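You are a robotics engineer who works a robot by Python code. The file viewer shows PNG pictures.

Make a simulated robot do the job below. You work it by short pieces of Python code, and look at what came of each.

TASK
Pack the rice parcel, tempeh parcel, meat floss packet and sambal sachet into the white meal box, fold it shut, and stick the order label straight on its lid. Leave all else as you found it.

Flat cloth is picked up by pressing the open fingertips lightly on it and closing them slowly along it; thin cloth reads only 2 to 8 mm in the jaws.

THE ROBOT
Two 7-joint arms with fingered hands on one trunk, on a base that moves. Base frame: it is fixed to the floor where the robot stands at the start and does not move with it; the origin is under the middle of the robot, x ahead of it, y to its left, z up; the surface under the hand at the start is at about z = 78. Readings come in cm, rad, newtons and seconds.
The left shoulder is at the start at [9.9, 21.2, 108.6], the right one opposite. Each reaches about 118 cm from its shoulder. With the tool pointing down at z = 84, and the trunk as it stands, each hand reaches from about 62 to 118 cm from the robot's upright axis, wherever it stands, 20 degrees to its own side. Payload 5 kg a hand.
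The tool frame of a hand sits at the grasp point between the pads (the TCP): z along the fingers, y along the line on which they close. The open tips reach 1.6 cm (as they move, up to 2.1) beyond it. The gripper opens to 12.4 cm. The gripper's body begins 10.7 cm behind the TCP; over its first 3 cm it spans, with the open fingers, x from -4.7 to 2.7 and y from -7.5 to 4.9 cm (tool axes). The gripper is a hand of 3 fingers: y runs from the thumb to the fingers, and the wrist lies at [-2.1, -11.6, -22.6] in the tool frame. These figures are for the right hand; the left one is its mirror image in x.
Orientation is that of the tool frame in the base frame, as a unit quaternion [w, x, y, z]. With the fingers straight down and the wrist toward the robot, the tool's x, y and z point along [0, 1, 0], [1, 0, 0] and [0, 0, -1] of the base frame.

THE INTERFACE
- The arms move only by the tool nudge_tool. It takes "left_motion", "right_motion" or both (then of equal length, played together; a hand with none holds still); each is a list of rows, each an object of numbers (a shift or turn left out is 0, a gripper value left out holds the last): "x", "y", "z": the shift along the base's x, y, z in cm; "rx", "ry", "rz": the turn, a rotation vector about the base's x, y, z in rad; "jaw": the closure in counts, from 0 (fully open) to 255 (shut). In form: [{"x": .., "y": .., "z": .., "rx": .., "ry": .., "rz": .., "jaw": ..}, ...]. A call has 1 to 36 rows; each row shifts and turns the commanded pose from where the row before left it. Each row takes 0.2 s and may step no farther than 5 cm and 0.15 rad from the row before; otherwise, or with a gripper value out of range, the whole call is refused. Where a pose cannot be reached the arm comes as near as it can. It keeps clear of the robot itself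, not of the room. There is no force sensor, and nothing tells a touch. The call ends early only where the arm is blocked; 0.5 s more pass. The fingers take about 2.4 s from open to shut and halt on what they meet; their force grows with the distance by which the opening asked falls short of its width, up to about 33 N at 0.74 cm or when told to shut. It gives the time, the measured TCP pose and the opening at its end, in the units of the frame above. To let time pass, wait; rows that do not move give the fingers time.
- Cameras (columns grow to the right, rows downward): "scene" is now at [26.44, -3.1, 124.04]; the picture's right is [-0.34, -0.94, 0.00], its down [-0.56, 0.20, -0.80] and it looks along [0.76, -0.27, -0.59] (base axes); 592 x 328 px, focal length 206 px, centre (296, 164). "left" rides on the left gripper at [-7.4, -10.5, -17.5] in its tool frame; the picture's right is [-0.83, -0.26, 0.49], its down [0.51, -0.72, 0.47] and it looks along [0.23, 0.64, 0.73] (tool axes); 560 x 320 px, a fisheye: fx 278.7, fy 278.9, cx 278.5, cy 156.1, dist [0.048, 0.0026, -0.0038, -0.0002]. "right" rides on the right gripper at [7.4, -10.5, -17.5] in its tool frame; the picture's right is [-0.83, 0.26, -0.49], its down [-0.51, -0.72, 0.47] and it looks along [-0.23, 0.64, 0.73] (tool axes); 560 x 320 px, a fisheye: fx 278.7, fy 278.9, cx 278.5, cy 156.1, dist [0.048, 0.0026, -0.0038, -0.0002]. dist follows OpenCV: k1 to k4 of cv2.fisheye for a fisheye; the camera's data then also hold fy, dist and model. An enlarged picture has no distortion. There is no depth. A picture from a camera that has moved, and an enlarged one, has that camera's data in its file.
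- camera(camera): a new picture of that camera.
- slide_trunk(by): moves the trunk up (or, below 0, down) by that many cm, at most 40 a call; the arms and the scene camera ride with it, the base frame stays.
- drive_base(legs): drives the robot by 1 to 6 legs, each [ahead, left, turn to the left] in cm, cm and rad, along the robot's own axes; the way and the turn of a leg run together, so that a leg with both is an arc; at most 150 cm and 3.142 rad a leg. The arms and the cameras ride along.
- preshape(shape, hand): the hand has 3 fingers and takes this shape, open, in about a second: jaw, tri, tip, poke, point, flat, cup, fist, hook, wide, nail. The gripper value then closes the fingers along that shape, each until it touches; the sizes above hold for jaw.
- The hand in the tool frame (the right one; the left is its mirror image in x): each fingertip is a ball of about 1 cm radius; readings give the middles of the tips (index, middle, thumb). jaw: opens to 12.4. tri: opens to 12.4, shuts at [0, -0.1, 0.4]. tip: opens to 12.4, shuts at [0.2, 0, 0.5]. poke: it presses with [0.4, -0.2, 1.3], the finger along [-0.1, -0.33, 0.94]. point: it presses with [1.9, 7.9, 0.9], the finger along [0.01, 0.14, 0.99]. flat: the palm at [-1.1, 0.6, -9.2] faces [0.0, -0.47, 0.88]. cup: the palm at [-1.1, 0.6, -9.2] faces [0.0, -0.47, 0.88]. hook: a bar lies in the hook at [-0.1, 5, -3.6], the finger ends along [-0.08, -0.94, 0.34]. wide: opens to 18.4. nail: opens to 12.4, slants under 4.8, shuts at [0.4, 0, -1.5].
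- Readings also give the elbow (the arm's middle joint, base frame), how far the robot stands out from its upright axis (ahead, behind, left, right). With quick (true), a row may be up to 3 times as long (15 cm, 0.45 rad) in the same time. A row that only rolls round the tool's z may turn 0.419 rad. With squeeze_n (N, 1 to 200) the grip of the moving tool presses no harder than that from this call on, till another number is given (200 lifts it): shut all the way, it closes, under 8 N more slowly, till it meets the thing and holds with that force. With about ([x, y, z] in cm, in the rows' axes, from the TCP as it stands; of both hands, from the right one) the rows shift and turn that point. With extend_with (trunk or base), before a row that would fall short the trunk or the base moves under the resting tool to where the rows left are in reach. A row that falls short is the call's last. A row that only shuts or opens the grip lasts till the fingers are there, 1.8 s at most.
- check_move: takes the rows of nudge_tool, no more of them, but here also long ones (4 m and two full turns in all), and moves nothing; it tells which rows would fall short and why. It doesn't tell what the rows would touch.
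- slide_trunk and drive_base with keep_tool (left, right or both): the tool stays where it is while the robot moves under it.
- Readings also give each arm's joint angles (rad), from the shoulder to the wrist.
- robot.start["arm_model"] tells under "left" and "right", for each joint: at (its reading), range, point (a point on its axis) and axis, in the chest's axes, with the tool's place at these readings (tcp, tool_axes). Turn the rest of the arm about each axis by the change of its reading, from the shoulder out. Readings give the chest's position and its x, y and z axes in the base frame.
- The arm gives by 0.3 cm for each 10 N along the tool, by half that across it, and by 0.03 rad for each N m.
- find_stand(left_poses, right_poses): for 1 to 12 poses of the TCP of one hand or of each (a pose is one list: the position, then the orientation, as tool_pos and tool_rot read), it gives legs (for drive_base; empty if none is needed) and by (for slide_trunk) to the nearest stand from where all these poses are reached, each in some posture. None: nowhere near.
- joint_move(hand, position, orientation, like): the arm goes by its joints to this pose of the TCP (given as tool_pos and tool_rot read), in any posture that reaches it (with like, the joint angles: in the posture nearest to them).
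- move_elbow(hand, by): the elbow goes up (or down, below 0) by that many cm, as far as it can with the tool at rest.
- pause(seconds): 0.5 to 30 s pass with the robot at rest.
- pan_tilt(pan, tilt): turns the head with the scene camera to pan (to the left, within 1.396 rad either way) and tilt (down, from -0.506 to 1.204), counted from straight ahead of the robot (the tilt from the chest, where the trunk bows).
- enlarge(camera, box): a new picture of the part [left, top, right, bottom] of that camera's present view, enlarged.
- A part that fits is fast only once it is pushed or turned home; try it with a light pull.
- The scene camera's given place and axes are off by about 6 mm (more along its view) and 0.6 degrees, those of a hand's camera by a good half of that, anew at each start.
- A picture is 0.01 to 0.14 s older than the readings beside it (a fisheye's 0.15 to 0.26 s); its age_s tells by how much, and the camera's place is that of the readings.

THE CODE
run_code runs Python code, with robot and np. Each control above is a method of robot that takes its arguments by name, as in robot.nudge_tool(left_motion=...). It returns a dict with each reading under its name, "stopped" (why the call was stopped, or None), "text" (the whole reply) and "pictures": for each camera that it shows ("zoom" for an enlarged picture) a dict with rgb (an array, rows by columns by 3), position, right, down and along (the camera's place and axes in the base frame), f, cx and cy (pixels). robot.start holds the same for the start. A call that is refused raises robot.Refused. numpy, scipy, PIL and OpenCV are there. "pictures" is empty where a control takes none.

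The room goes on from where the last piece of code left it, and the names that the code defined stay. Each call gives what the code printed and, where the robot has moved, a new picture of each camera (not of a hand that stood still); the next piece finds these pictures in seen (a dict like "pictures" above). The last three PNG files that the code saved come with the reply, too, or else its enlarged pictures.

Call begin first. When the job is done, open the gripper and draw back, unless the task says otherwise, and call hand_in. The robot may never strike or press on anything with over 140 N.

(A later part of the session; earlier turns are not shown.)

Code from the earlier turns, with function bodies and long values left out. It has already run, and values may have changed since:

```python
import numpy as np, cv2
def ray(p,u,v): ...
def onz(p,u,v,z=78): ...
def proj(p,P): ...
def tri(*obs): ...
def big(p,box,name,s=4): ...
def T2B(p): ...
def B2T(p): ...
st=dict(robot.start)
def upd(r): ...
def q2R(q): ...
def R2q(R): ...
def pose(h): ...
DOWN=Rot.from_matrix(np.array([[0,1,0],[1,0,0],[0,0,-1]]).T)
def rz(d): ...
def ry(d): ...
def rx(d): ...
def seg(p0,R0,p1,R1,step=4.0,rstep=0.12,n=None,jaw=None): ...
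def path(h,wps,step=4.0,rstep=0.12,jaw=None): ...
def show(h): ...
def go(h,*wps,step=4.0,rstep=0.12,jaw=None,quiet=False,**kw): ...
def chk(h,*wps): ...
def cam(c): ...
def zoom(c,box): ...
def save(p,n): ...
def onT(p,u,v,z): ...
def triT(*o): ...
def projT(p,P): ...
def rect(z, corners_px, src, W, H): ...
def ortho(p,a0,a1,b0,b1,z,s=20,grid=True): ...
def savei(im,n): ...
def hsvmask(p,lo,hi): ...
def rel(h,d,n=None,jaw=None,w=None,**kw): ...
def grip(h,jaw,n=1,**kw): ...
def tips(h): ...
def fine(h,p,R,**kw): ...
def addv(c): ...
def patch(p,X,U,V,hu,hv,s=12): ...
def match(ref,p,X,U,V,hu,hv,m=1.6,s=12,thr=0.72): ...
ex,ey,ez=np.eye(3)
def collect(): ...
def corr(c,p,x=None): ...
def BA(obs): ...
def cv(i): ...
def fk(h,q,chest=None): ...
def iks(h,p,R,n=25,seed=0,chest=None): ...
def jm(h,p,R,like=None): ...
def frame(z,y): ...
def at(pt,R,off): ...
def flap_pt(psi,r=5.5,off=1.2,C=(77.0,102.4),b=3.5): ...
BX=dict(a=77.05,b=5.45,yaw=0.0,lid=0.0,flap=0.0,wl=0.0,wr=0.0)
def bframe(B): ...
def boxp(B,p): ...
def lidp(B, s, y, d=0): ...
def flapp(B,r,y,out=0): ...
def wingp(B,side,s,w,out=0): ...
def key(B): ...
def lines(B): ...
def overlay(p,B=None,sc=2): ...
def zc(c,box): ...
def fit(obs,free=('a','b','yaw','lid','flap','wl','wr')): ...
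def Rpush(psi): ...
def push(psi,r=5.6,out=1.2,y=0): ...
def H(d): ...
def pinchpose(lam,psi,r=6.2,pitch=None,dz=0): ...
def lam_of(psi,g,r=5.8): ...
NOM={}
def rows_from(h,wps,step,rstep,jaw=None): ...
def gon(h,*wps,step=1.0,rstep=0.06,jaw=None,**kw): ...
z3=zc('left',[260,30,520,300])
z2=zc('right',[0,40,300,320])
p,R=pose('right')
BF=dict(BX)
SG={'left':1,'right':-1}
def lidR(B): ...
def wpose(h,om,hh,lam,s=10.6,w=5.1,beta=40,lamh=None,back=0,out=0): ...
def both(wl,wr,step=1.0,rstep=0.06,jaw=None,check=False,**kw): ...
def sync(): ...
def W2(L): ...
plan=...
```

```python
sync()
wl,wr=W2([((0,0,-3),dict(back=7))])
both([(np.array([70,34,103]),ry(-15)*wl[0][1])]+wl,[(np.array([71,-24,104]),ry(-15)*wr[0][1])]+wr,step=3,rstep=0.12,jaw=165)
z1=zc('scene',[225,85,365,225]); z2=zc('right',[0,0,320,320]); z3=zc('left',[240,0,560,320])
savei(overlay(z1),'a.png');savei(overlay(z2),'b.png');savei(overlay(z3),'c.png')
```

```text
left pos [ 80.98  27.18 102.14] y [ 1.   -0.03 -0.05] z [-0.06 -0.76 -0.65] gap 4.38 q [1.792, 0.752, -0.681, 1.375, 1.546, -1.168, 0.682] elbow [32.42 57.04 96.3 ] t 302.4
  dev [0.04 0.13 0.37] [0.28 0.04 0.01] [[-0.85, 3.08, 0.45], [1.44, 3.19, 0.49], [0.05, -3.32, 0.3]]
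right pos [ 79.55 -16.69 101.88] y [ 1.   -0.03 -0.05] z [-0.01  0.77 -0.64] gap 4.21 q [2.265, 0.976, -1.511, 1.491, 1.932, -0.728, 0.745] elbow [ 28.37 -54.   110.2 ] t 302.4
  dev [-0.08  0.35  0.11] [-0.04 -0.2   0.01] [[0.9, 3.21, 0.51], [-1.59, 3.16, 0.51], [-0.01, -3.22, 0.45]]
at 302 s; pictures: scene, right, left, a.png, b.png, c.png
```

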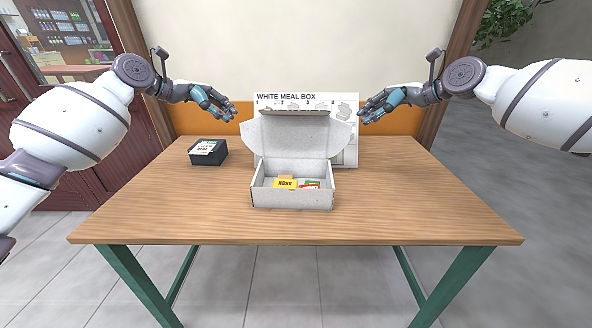

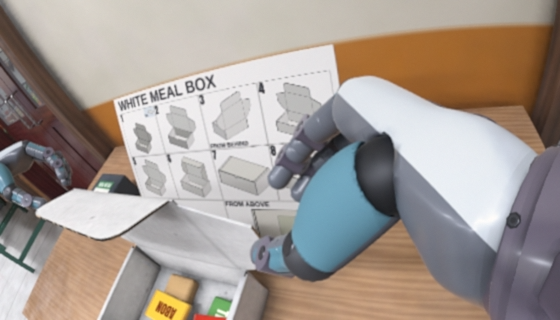

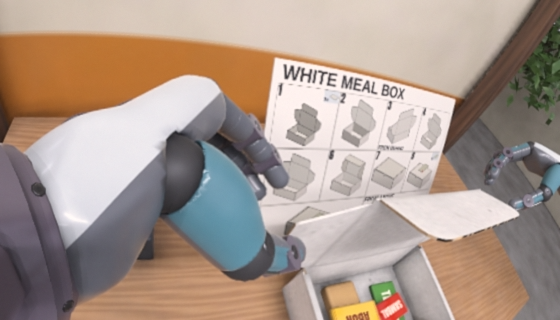

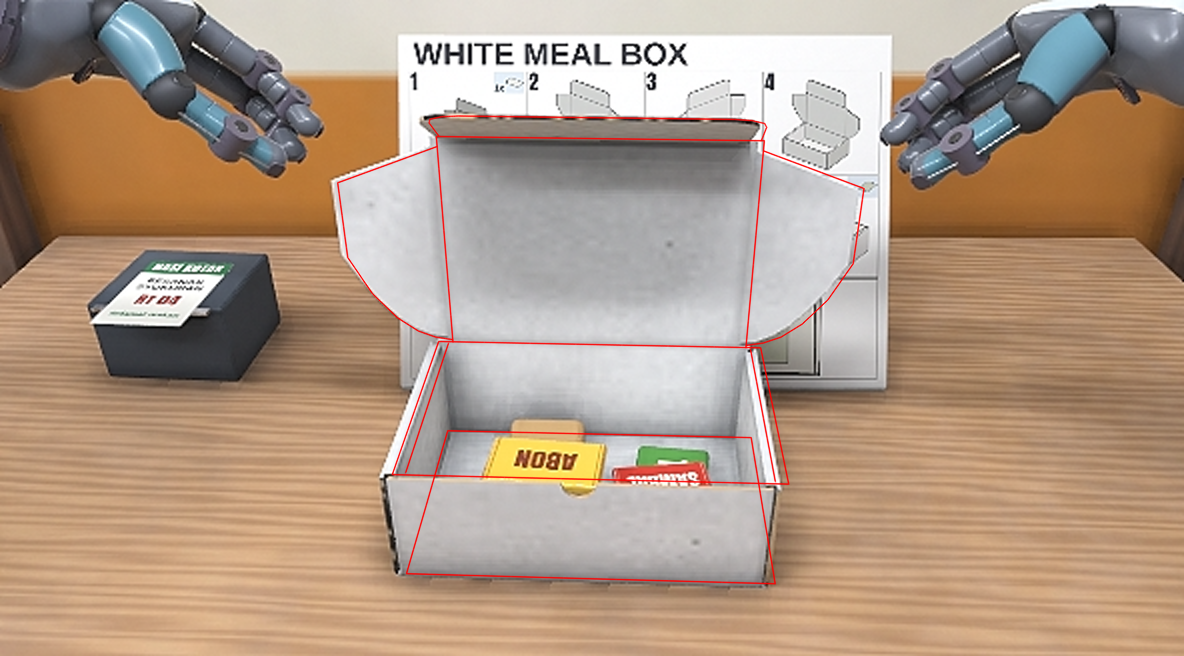

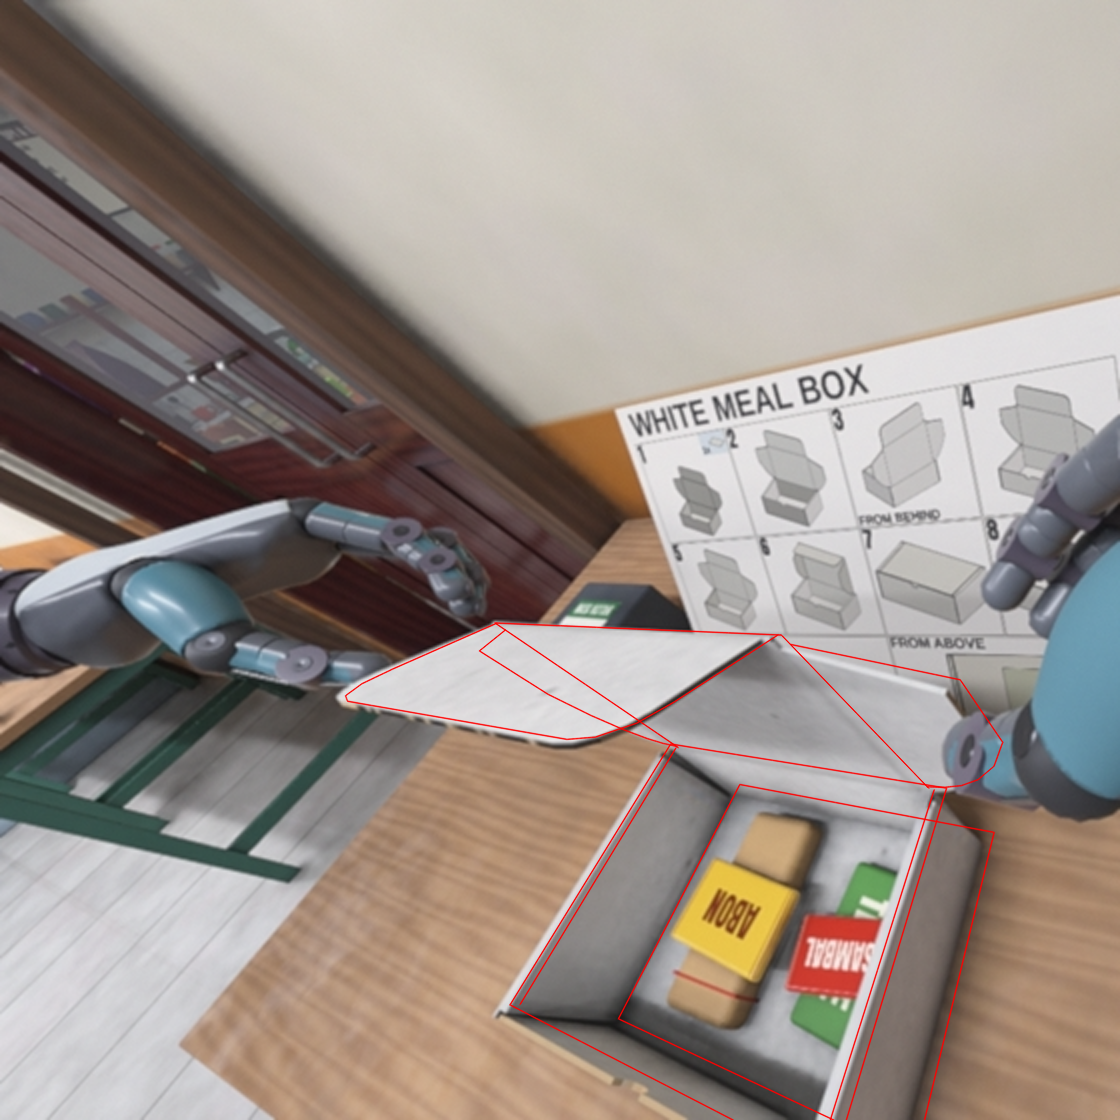

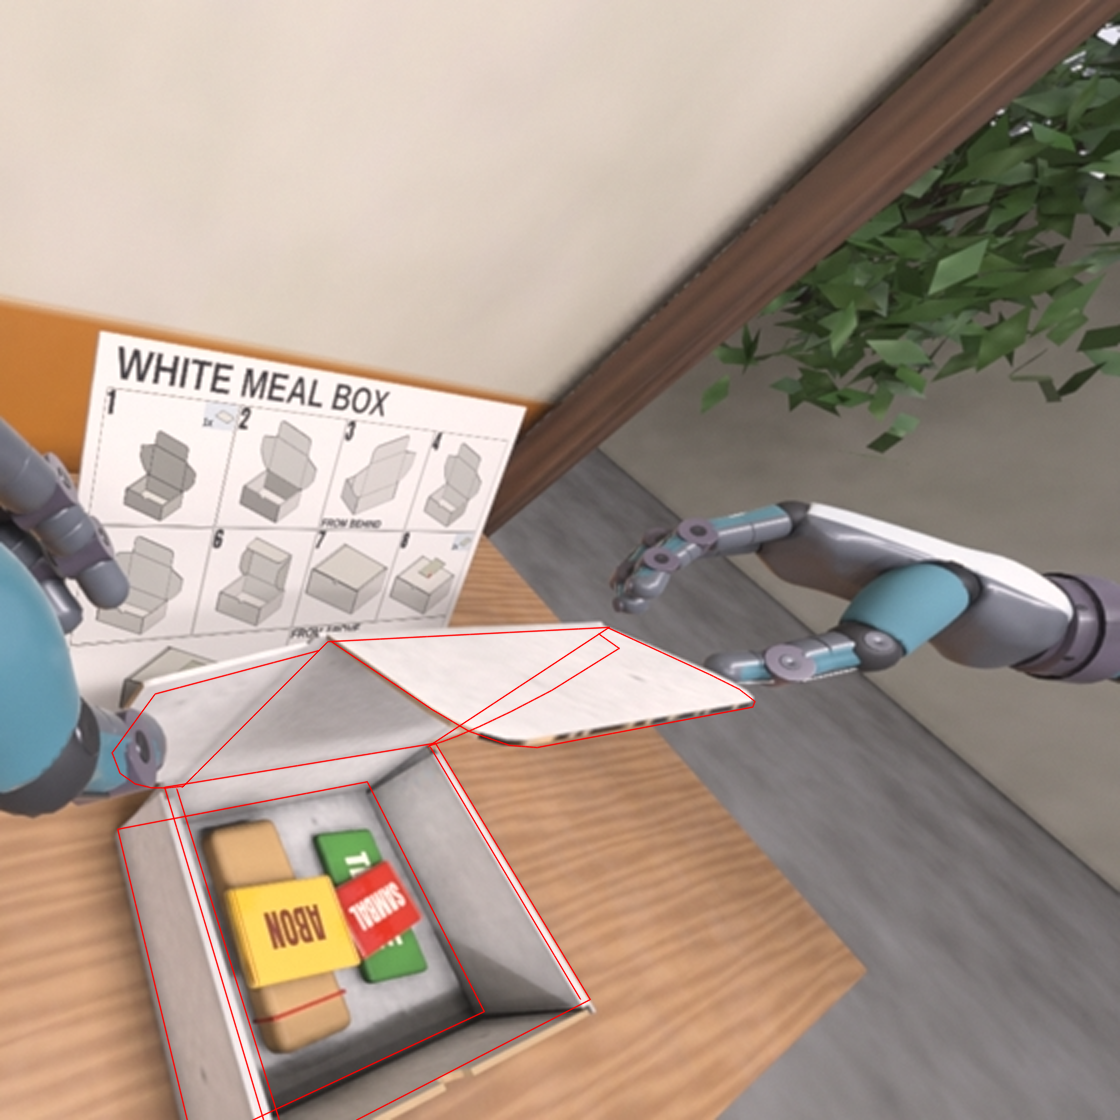

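```python
fit([(z1,H(dict(FLt=(382,476),FRt=(780,486),FLb=(398,574),FRb=(769,587),hR=(752,348),hL=(441,345),wRtip=(863,187),wLtip=(332,182),notch=(577,493)))),(z2,H(dict(FLt=(496,1015),wRtip=(948,689),lidTR=(772,638),lidTL=(495,622),hL=(668,752)))),(z3,H(dict(FRt=(594,1011),wLtip=(149,683),lidTL=(328,637),lidTR=(605,625),hR=(432,747))))],free=('a','b','yaw','lid','wl','wr'))
BF=dict(BX); l0=BX['lid']
sync()
both(*W2([((0,0,l0),dict(back=0))]),step=1.2)
sync()
both(*W2([((0,0,l0),dict(back=0))]),step=1.2)
r=upd(robot.nudge_tool(left_motion=[dict(jaw=255)]*3,right_motion=[dict(jaw=255)]*3,squeeze_n=15))
print(tips('left'),tips('right'),st['left_finger_gap'],st['right_finger_gap'])
z1=zc('scene',[210,70,380,225]);savei(overlay(z1),'a.png')
```

```text
{'a': 79.1, 'b': 5.3, 'yaw': -2.1, 'lid': -4.3, 'flap': 64.6, 'wl': -3.0, 'wr': -0.8} res [ 1  1  1  1  1  1 -1  1  0  1 -2 -1 -1  2  1 -1  2  1  2 -3  1  0  0 -1  0  0 -2 -1 -1  0 -2  1 -2  1  0  1  2  2]
left pos [80.59 21.94 97.05] y [ 1.   -0.04 -0.08] z [-0.08 -0.76 -0.64] gap 4.38 q [1.719, 0.717, -0.707, 1.433, 1.489, -1.101, 0.744] elbow [32.38 55.65 93.36] t 304.1
  dev [ 0.12 -0.05 -0.21] [-0.12  0.2  -0.13] [[-0.85, 3.08, 0.45], [1.44, 3.19, 0.49], [0.05, -3.32, 0.3]]
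right pos [ 79.15 -11.67  96.98] y [ 1.   -0.03 -0.08] z [-0.03  0.77 -0.64] gap 4.21 q [2.225, 0.93, -1.56, 1.538, 1.843, -0.648, 0.857] elbow [ 29.85 -52.56 109.37] t 304.1
  dev [-0.11 -0.29 -0.28] [-0.06  0.19  0.31] [[0.9, 3.21, 0.51], [-1.59, 3.16, 0.51], [-0.01, -3.22, 0.45]]
left pos [80.25 22.16 97.32] y [ 1.   -0.04 -0.08] z [-0.08 -0.77 -0.64] gap 4.38 q [1.719, 0.721, -0.705, 1.438, 1.491, -1.103, 0.747] elbow [32.18 55.82 93.81] t 304.8
  dev [-0.22  0.17  0.06] [-0.18  0.19  0.06] [[-0.85, 3.08, 0.45], [1.44, 3.19, 0.49], [0.05, -3.32, 0.3]]
right pos [ 79.23 -11.33  97.41] y [ 1.   -0.04 -0.08] z [-0.02  0.77 -0.64] gap 4.21 q [2.234, 0.927, -1.566, 1.543, 1.826, -0.646, 0.883] elbow [ 30.13 -52.33 109.63] t 304.8
  dev [-0.03  0.05  0.15] [ 0.01  0.12 -0.07] [[0.9, 3.21, 0.51], [-1.59, 3.16, 0.51], [-0.01, -3.22, 0.45]]
[[80.99 21.02 97.4 ]
 [81.   22.68 95.57]
 [79.26 21.85 97.06]] [[ 80.02 -10.49  97.73]
 [ 79.93 -12.    95.72]
 [ 78.12 -11.04  97.17]] 0.04 0.04
at 308 s; pictures: scene, right, left, a.png
```

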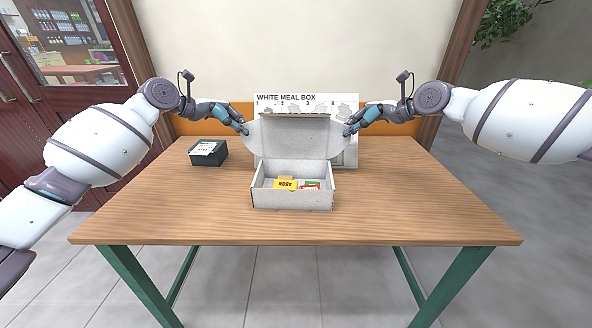

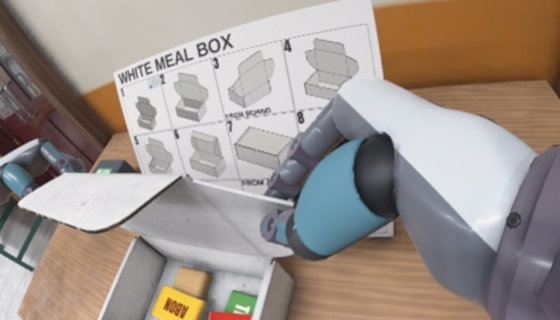

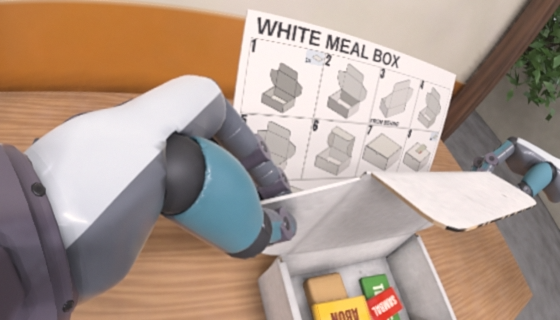

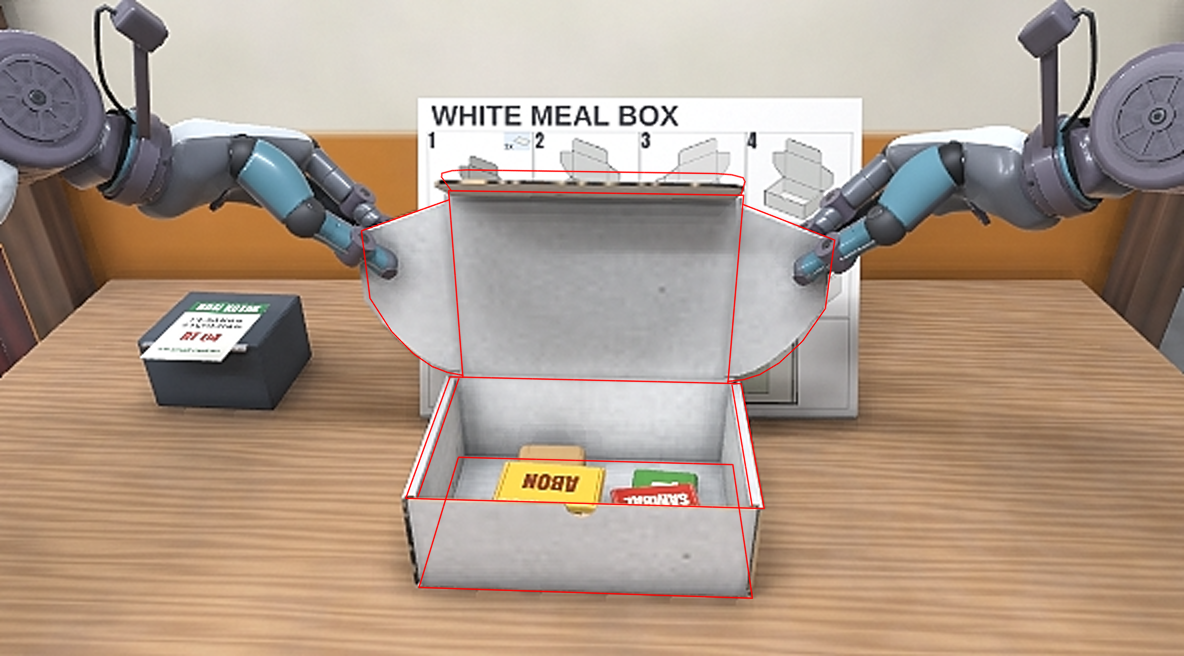

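```python
both(*W2([((a,a,l0),{}) for a in (8,16,24,32,40)]+[((50,48,l0),{})]),step=0.7,rstep=0.05)
Bp=dict(BF,wl=50,wr=50)
z1=zc('scene',[210,70,380,225]);savei(overlay(z1,Bp),'a.png')
z2=zc('right',[0,0,320,320]); savei(overlay(z2,Bp),'b.png')
```

```text
left pos [76.08 20.27 97.7 ] y [ 0.69  0.72 -0.05] z [ 0.51 -0.53 -0.68] gap 0.02 q [1.682, 0.738, -0.817, 1.951, 0.553, -1.452, 1.967] elbow [31.53 56.12 92.64] t 311.7
  dev [-0.16  0.06  0.13] [-0.25 -0.21  0.38] [[-0.94, 0.55, 0.59], [1.51, 1.02, 0.51], [-0.01, -0.97, 0.31]]
right pos [75.17 -9.46 97.89] y [ 0.64 -0.77 -0.05] z [ 0.54  0.49 -0.68] gap 0.0 q [2.351, 0.869, -1.676, 1.984, 0.728, -1.25, 2.478] elbow [ 31.99 -50.47 113.35] t 311.7
  dev [-0.01 -0.17  0.32] [ 0.25 -0.17 -0.21] [[0.82, 0.85, 0.62], [-1.55, 0.57, 0.46], [-0.09, -1.1, 0.35]]
at 312 s; pictures: scene, right, left, a.png, b.png
```

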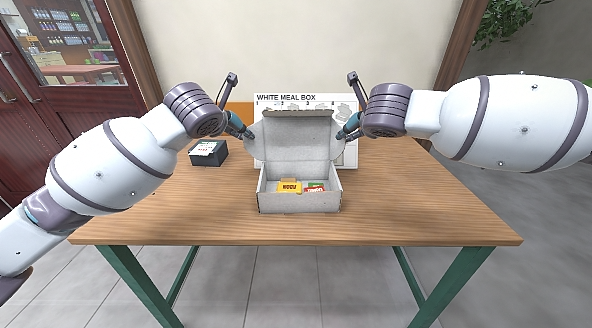

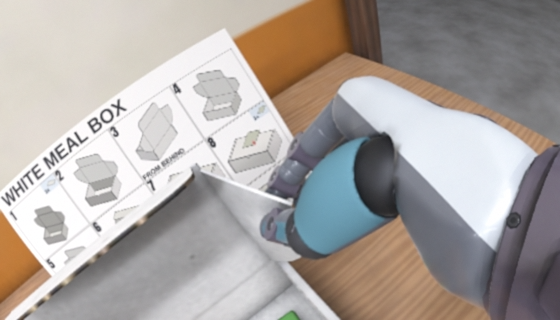

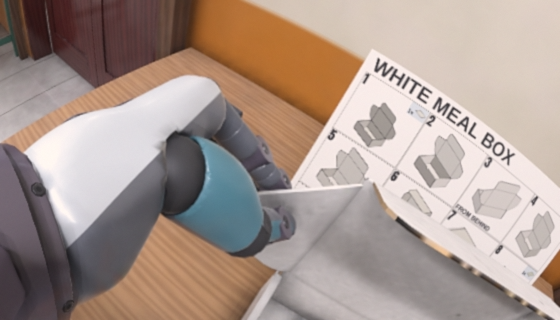

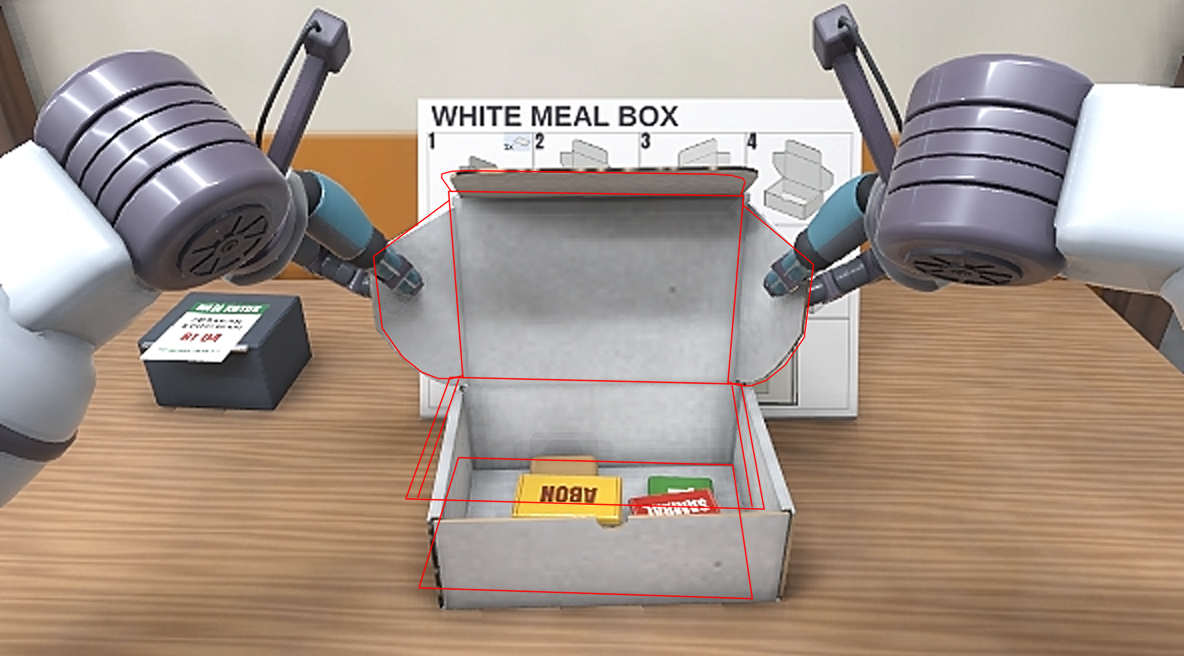

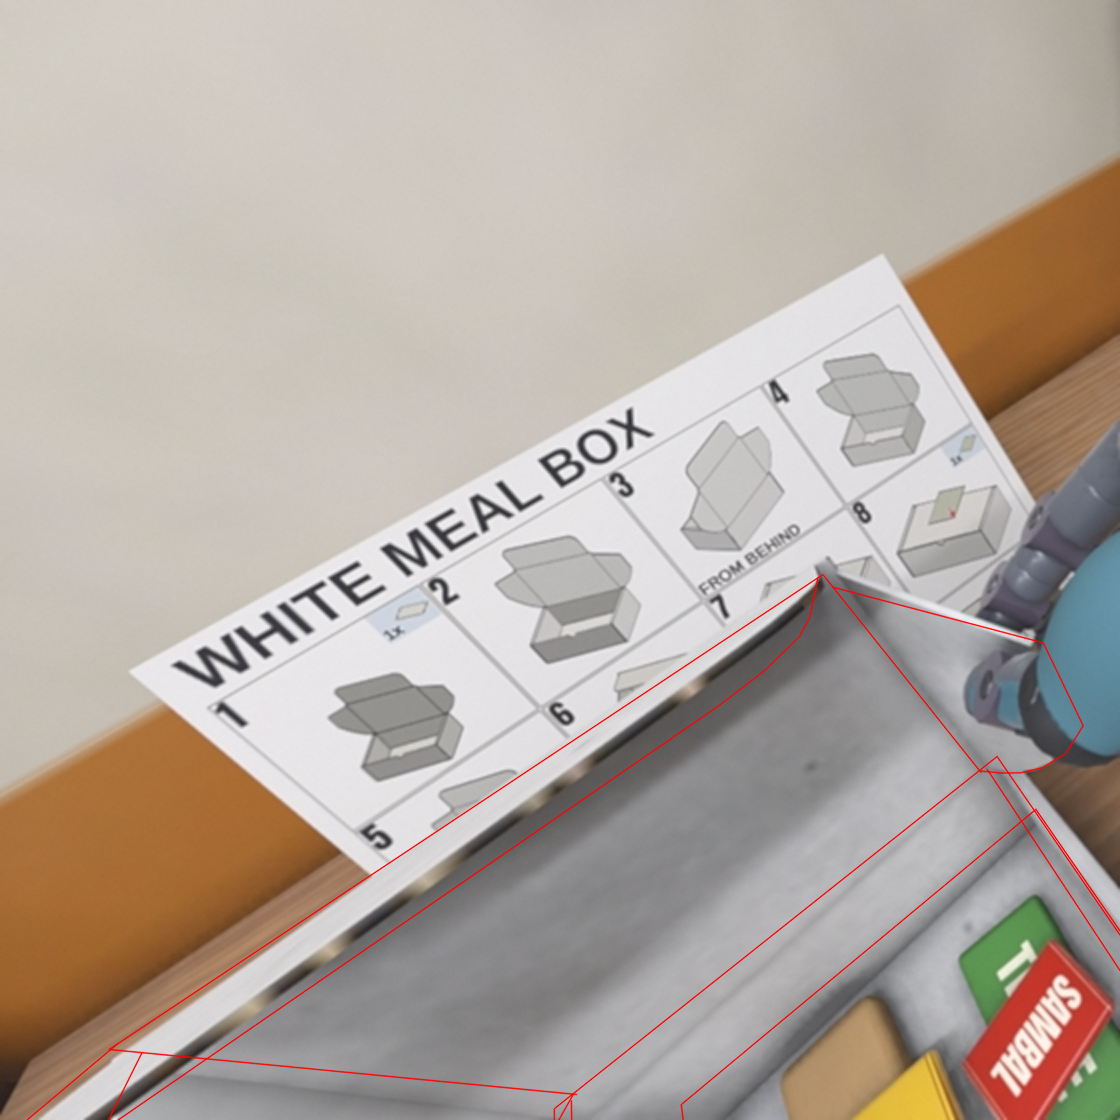

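```python
z3=zc('left',[240,0,560,320])
BX.update(wl=45,wr=45)
def P3(u,v): # base-image px of left cam -> z3 px
    o,d=ray(corr('left',seen['left']),u,v); return tuple(proj(z3,o+30*d)[0])
fit([(z1,H(dict(FLt=(429,519),FRt=(796,511),FLb=(443,607),FRb=(782,600),hR=(745,387),hL=(461,387),notch=(610,524),lidTR=(748,196),lidTL=(455,197),wLtip=(373,258),wRtip=(817,260),fTL=(468,171),fTR=(736,168)))),(z2,H(dict(lidTR=(826,562),wRroot=(838,574),hR=(1002,773),spot2=(811,766)))),(z3,dict(lidTL=P3(370,182),wLroot=P3(361,186),hL=P3(277,272)))])
savei(overlay(z1),'a.png');savei(overlay(z3),'c.png')
print(tips('left'),tips('right'))
```

```text
{'a': 77.9, 'b': 4.7, 'yaw': 2.4, 'lid': -7.9, 'flap': 65.9, 'wl': 42.2, 'wr': 57.0} res [-1  0 -2  0 -1  1 -3  0  0 -1 -2  1  0  0 -1 -1  0  0  0  0  0 -1  3  0 -1  0  0 -1  1 -2  2 -8  2  2 -4  0 -1  1  2  0]
[[77.25 19.93 97.96]
 [76.26 21.4  96.2 ]
 [75.58 19.4  97.55]] [[ 76.5   -9.47  98.03]
 [ 74.93 -10.3   96.41]
 [ 74.61  -8.48  97.64]]
at 312 s; pictures: a.png, c.png
```

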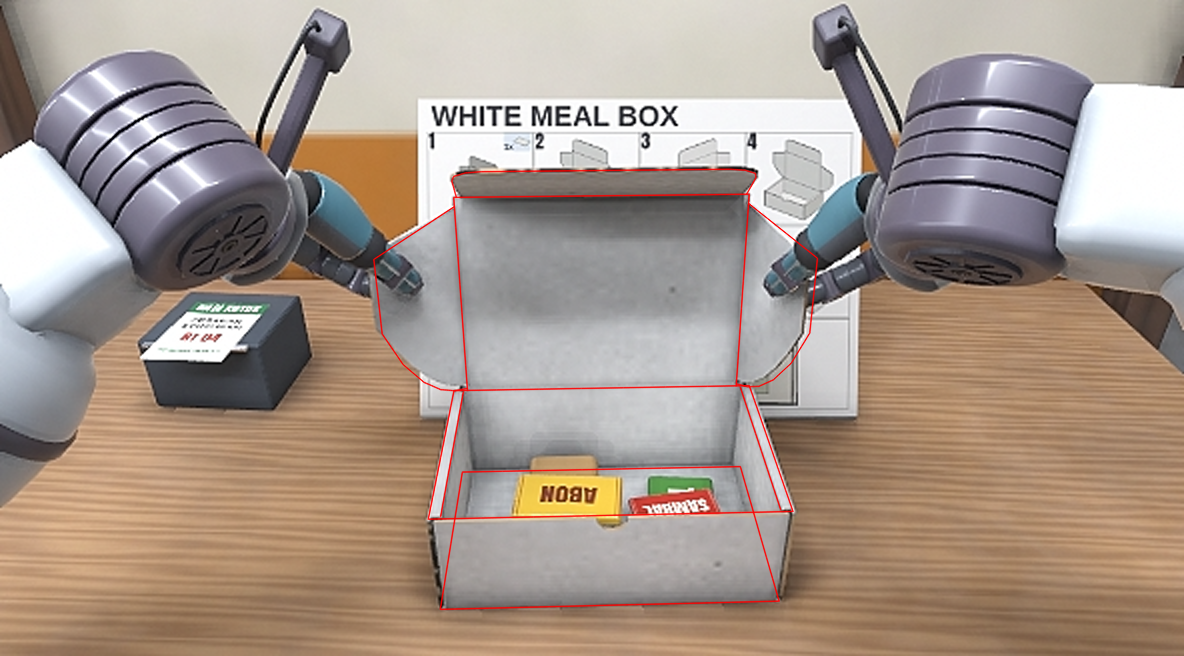

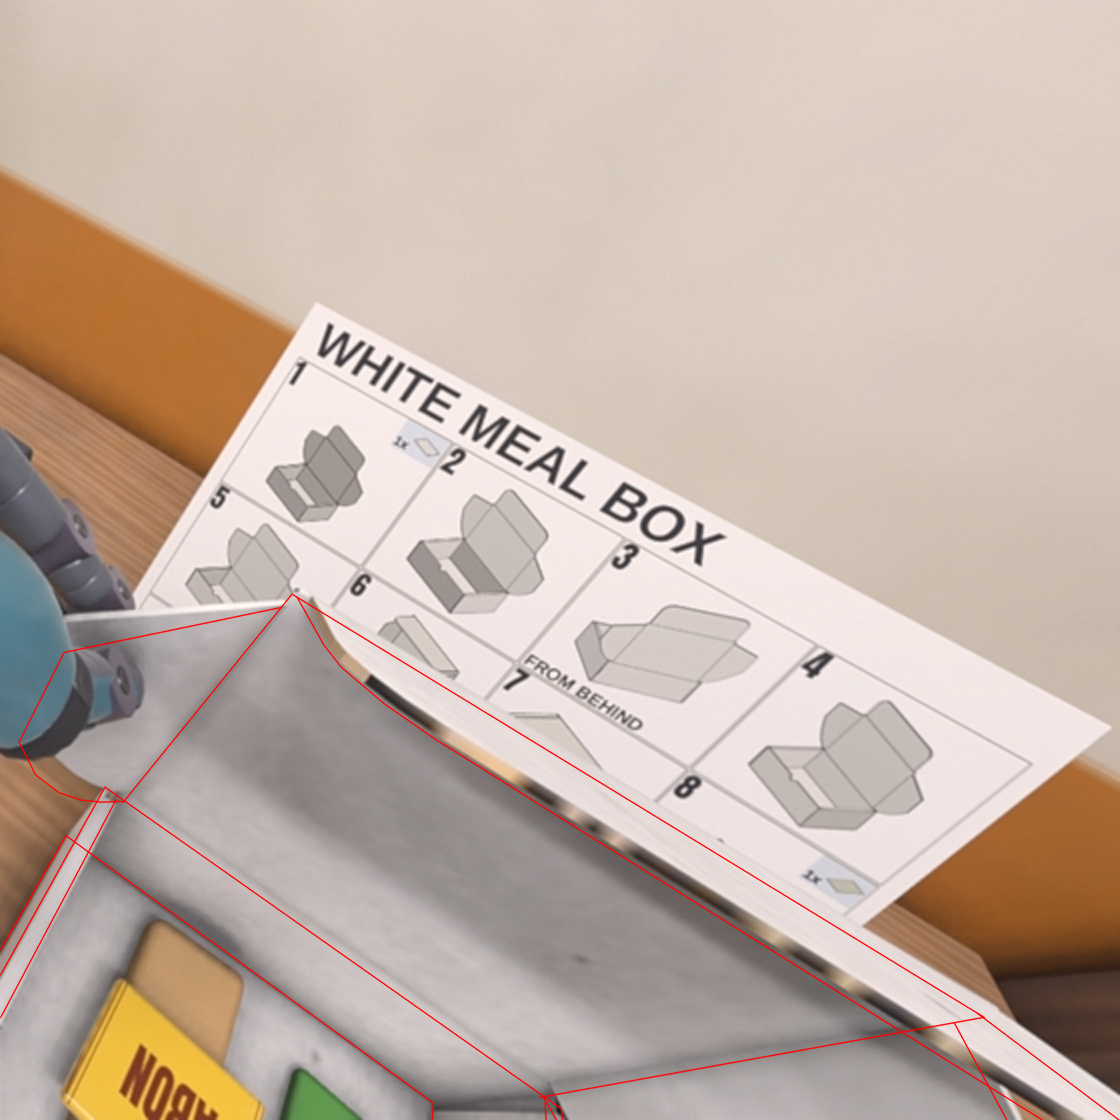

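```python
def dz(w,d): return (w[0]+np.array([0,0,d]),w[1])
wl=[dz(wpose('left',a,h,l0),d) for a,h,d in((58,57,-.1),(66,63,-.2),(73,66,-.3),(80,68,-.3))]
wr=[dz(wpose('right',a,h,l0),d) for a,h,d in((58,50,-.15),(66,52,-.3),(73,54,-.4),(80,56,-.4))]
both(wl,wr,step=0.7,rstep=0.05,check=True)
both(wl,wr,step=0.7,rstep=0.05)
Bp=dict(BX,wl=80,wr=80)
z1=zc('scene',[210,70,380,225]);savei(overlay(z1,Bp),'a.png')
z2=zc('right',[100,80,340,320]); savei(overlay(z2,Bp),'b.png')
z3=zc('left',[220,80,460,320]); savei(overlay(z3,Bp),'c.png')
```

```text
every row is in reach
left fingertips at the last pose, as now bent (base frame): [[77.9, -6.2, 97.6], [76.8, -4.8, 95.9], [76.2, -6.8, 97.2]]
right fingertips at the last pose, as now bent (base frame): [[69.7, -29.8, 97.7], [67.9, -29.8, 96.0], [68.5, -28.0, 97.3]]
left pos [74.59 17.75 97.73] y [ 0.4   0.92 -0.03] z [ 0.66 -0.31 -0.69] gap 0.02 q [1.733, 0.585, -0.913, 1.967, 0.307, -1.834, 2.236] elbow [35.78 49.81 92.06] t 314.5
  dev [-0.39 -0.01  0.37] [-0.37 -0.46  0.38] [[-0.92, 0.83, 0.59], [1.51, 0.72, 0.37], [-0.09, -1.08, 0.28]]
right pos [74.18 -7.25 97.87] y [ 0.52 -0.86 -0.03] z [ 0.62  0.4  -0.68] gap 0.06 q [2.354, 0.773, -1.688, 2.002, 0.695, -1.456, 2.646] elbow [ 34.57 -46.89 114.11] t 314.5
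  dev [ 0.05 -0.42  0.62] [ 0.01 -0.76 -0.84] [[0.84, 1.15, 0.45], [-1.5, 0.56, 0.41], [0.24, -1.09, 0.28]]
at 315 s; pictures: scene, right, left, a.png, b.png, c.png
```

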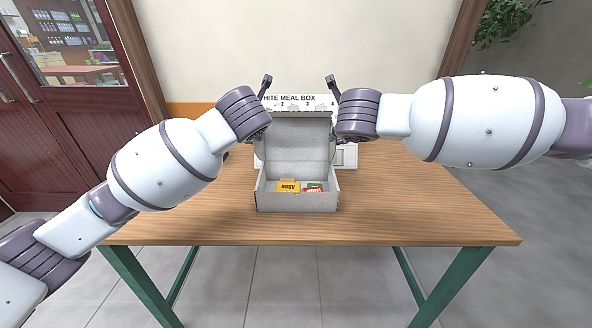

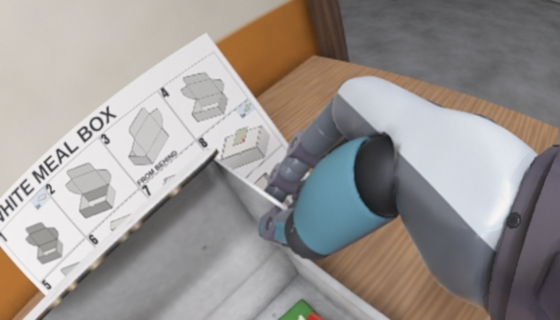

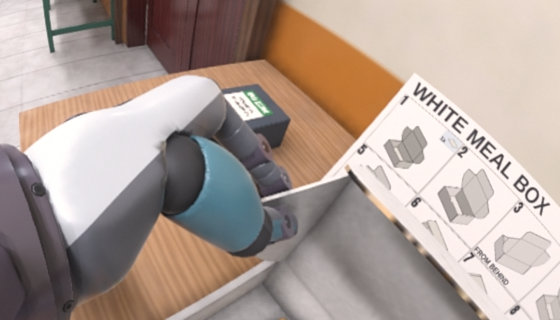

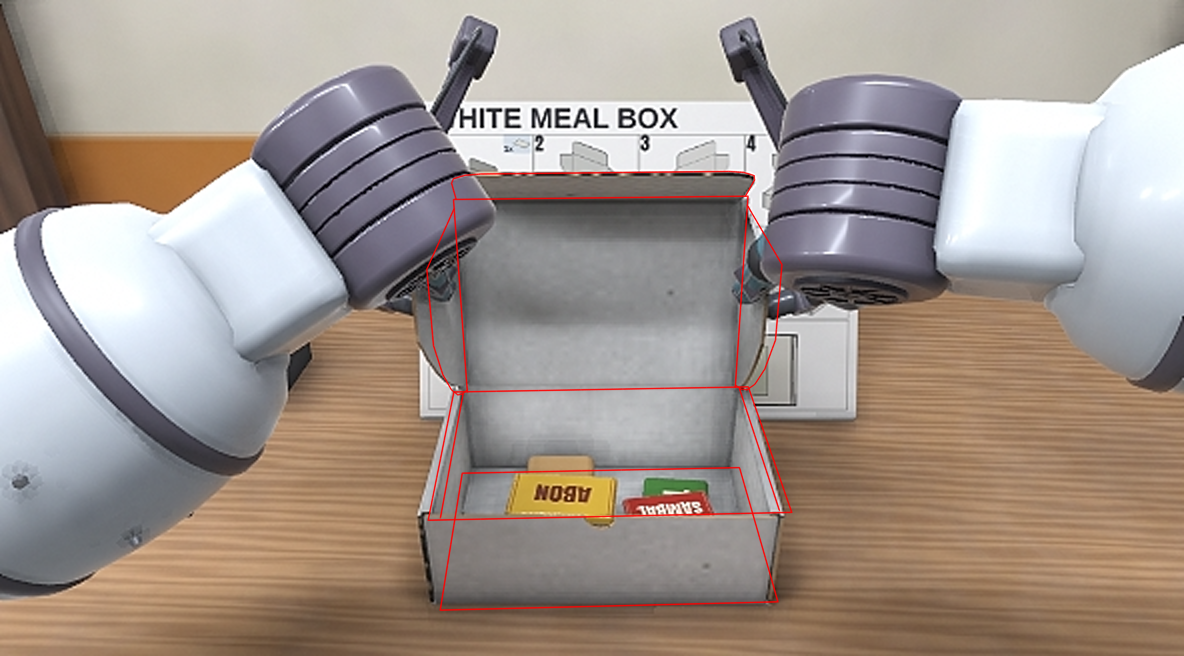

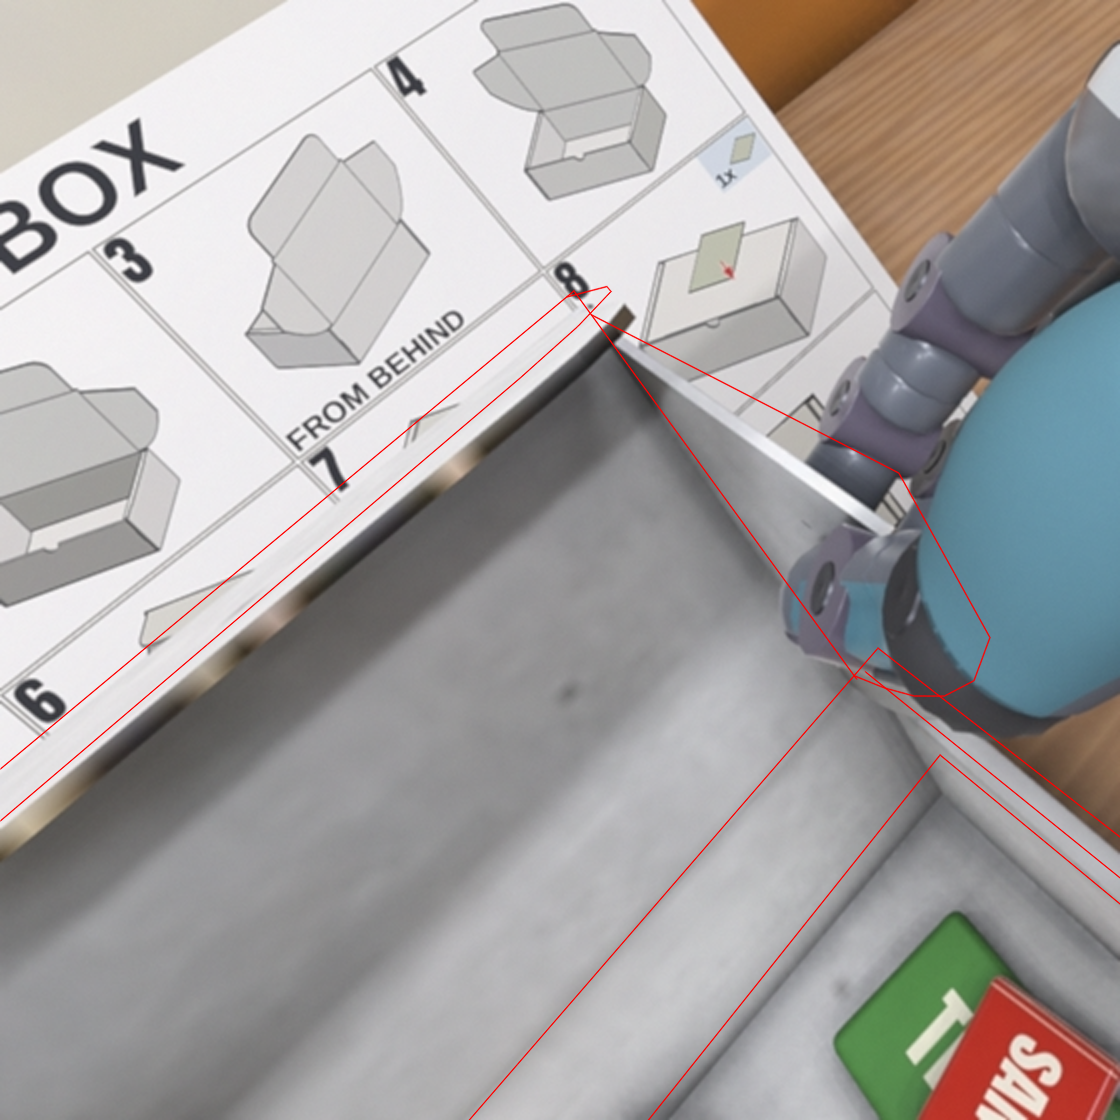

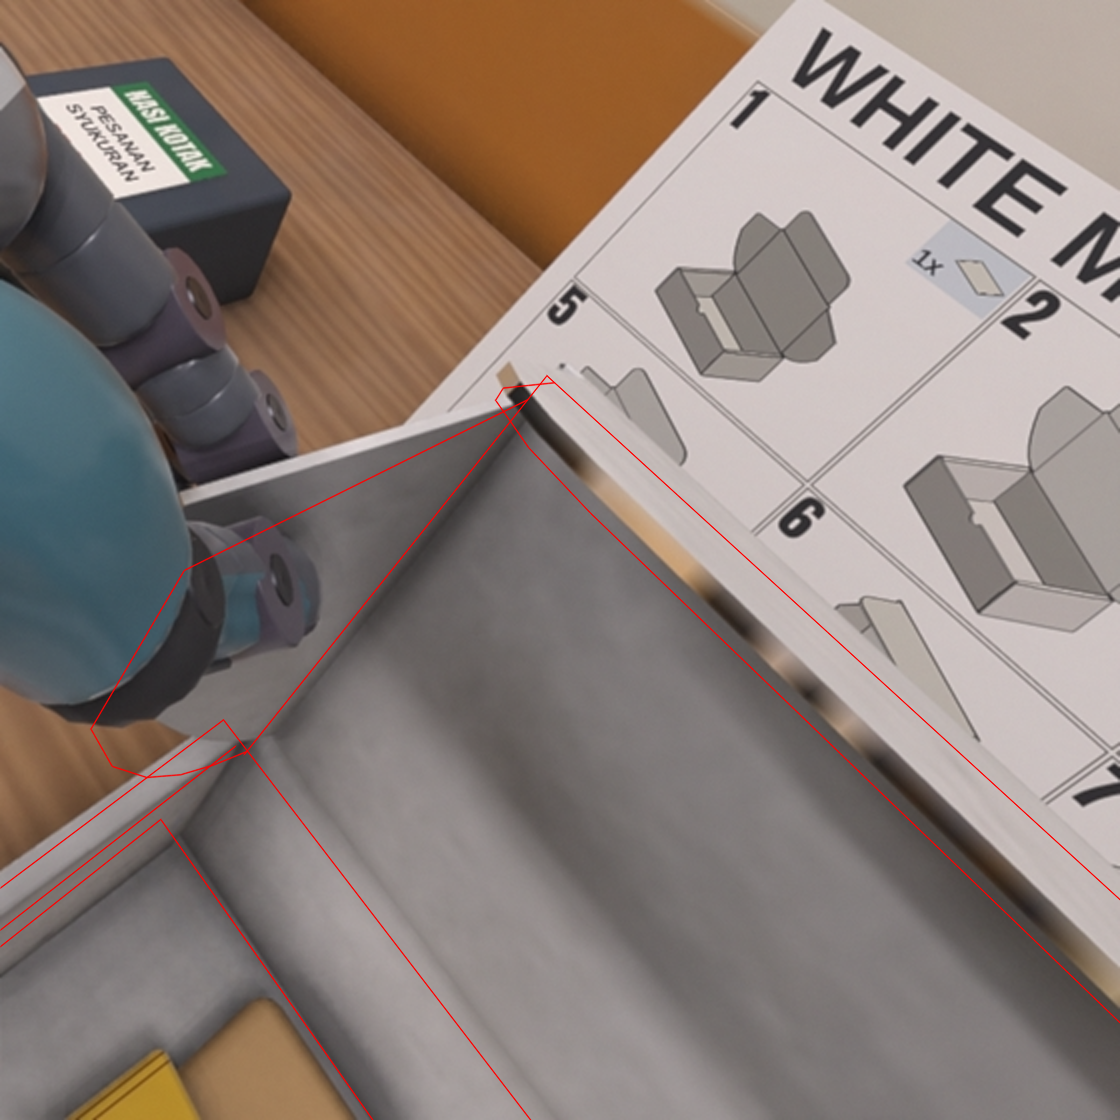

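```python
BX.update(a=78.0,b=4.9,yaw=0.8,lid=-8.0); BF=dict(BX)
sync()
def WW(L): return [wpose('left',a,65,lam,s=10.5,w=4.85,lamh=lh) for a,b,lam,lh in L],[wpose('right',b,60,lam,s=10.5,w=5.2,lamh=lh) for a,b,lam,lh in L]
wl,wr=WW([(80,88,-8,-4.3),(90,94,-7,-4),(101,100,-6,-3)])
print([w[0] for w in wl],[w[0] for w in wr])
both(wl,wr,step=0.5,rstep=0.05,squeeze_n=9)
Bp=dict(BX,wl=100,wr=100,lid=-6)
z1=zc('scene',[210,70,380,225]);savei(overlay(z1,Bp),'a.png')
z2=zc('right',[100,80,340,320]); savei(overlay(z2,Bp),'b.png')
z3=zc('left',[220,80,460,320]); savei(overlay(z3,Bp),'c.png')
```

```text
[array([74.27, 17.09, 97.77]), array([74.02, 16.24, 97.72]), array([73.92, 15.31, 97.65])] [array([74.2 , -6.76, 97.83]), array([74.01, -6.22, 97.76]), array([73.87, -5.68, 97.68])]
left pos [73.99 15.74 97.68] y [ 0.39  0.92 -0.01] z [ 0.67 -0.3  -0.68] gap 0.02 q [1.735, 0.546, -0.934, 1.974, 0.264, -1.868, 2.251] elbow [36.67 48.57 91.65] t 316.3
  dev [0.07 0.43 0.03] [ 0.62 -0.16  0.91] [[-0.93, 1.17, 0.71], [1.49, 0.54, 0.32], [-0.27, -1.18, 0.32]]
right pos [73.82 -5.82 97.74] y [ 0.5  -0.87 -0.03] z [ 0.63  0.38 -0.68] gap 0.07 q [2.347, 0.738, -1.682, 1.998, 0.686, -1.501, 2.674] elbow [ 35.71 -46.02 113.49] t 316.3
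  dev [-0.05 -0.14  0.06] [-0.2   0.4  -0.94] [[0.89, 1.58, 0.53], [-1.56, 0.69, 0.48], [0.09, -1.23, 0.4]]
at 316 s; pictures: scene, right, left, a.png, b.png, c.png
```

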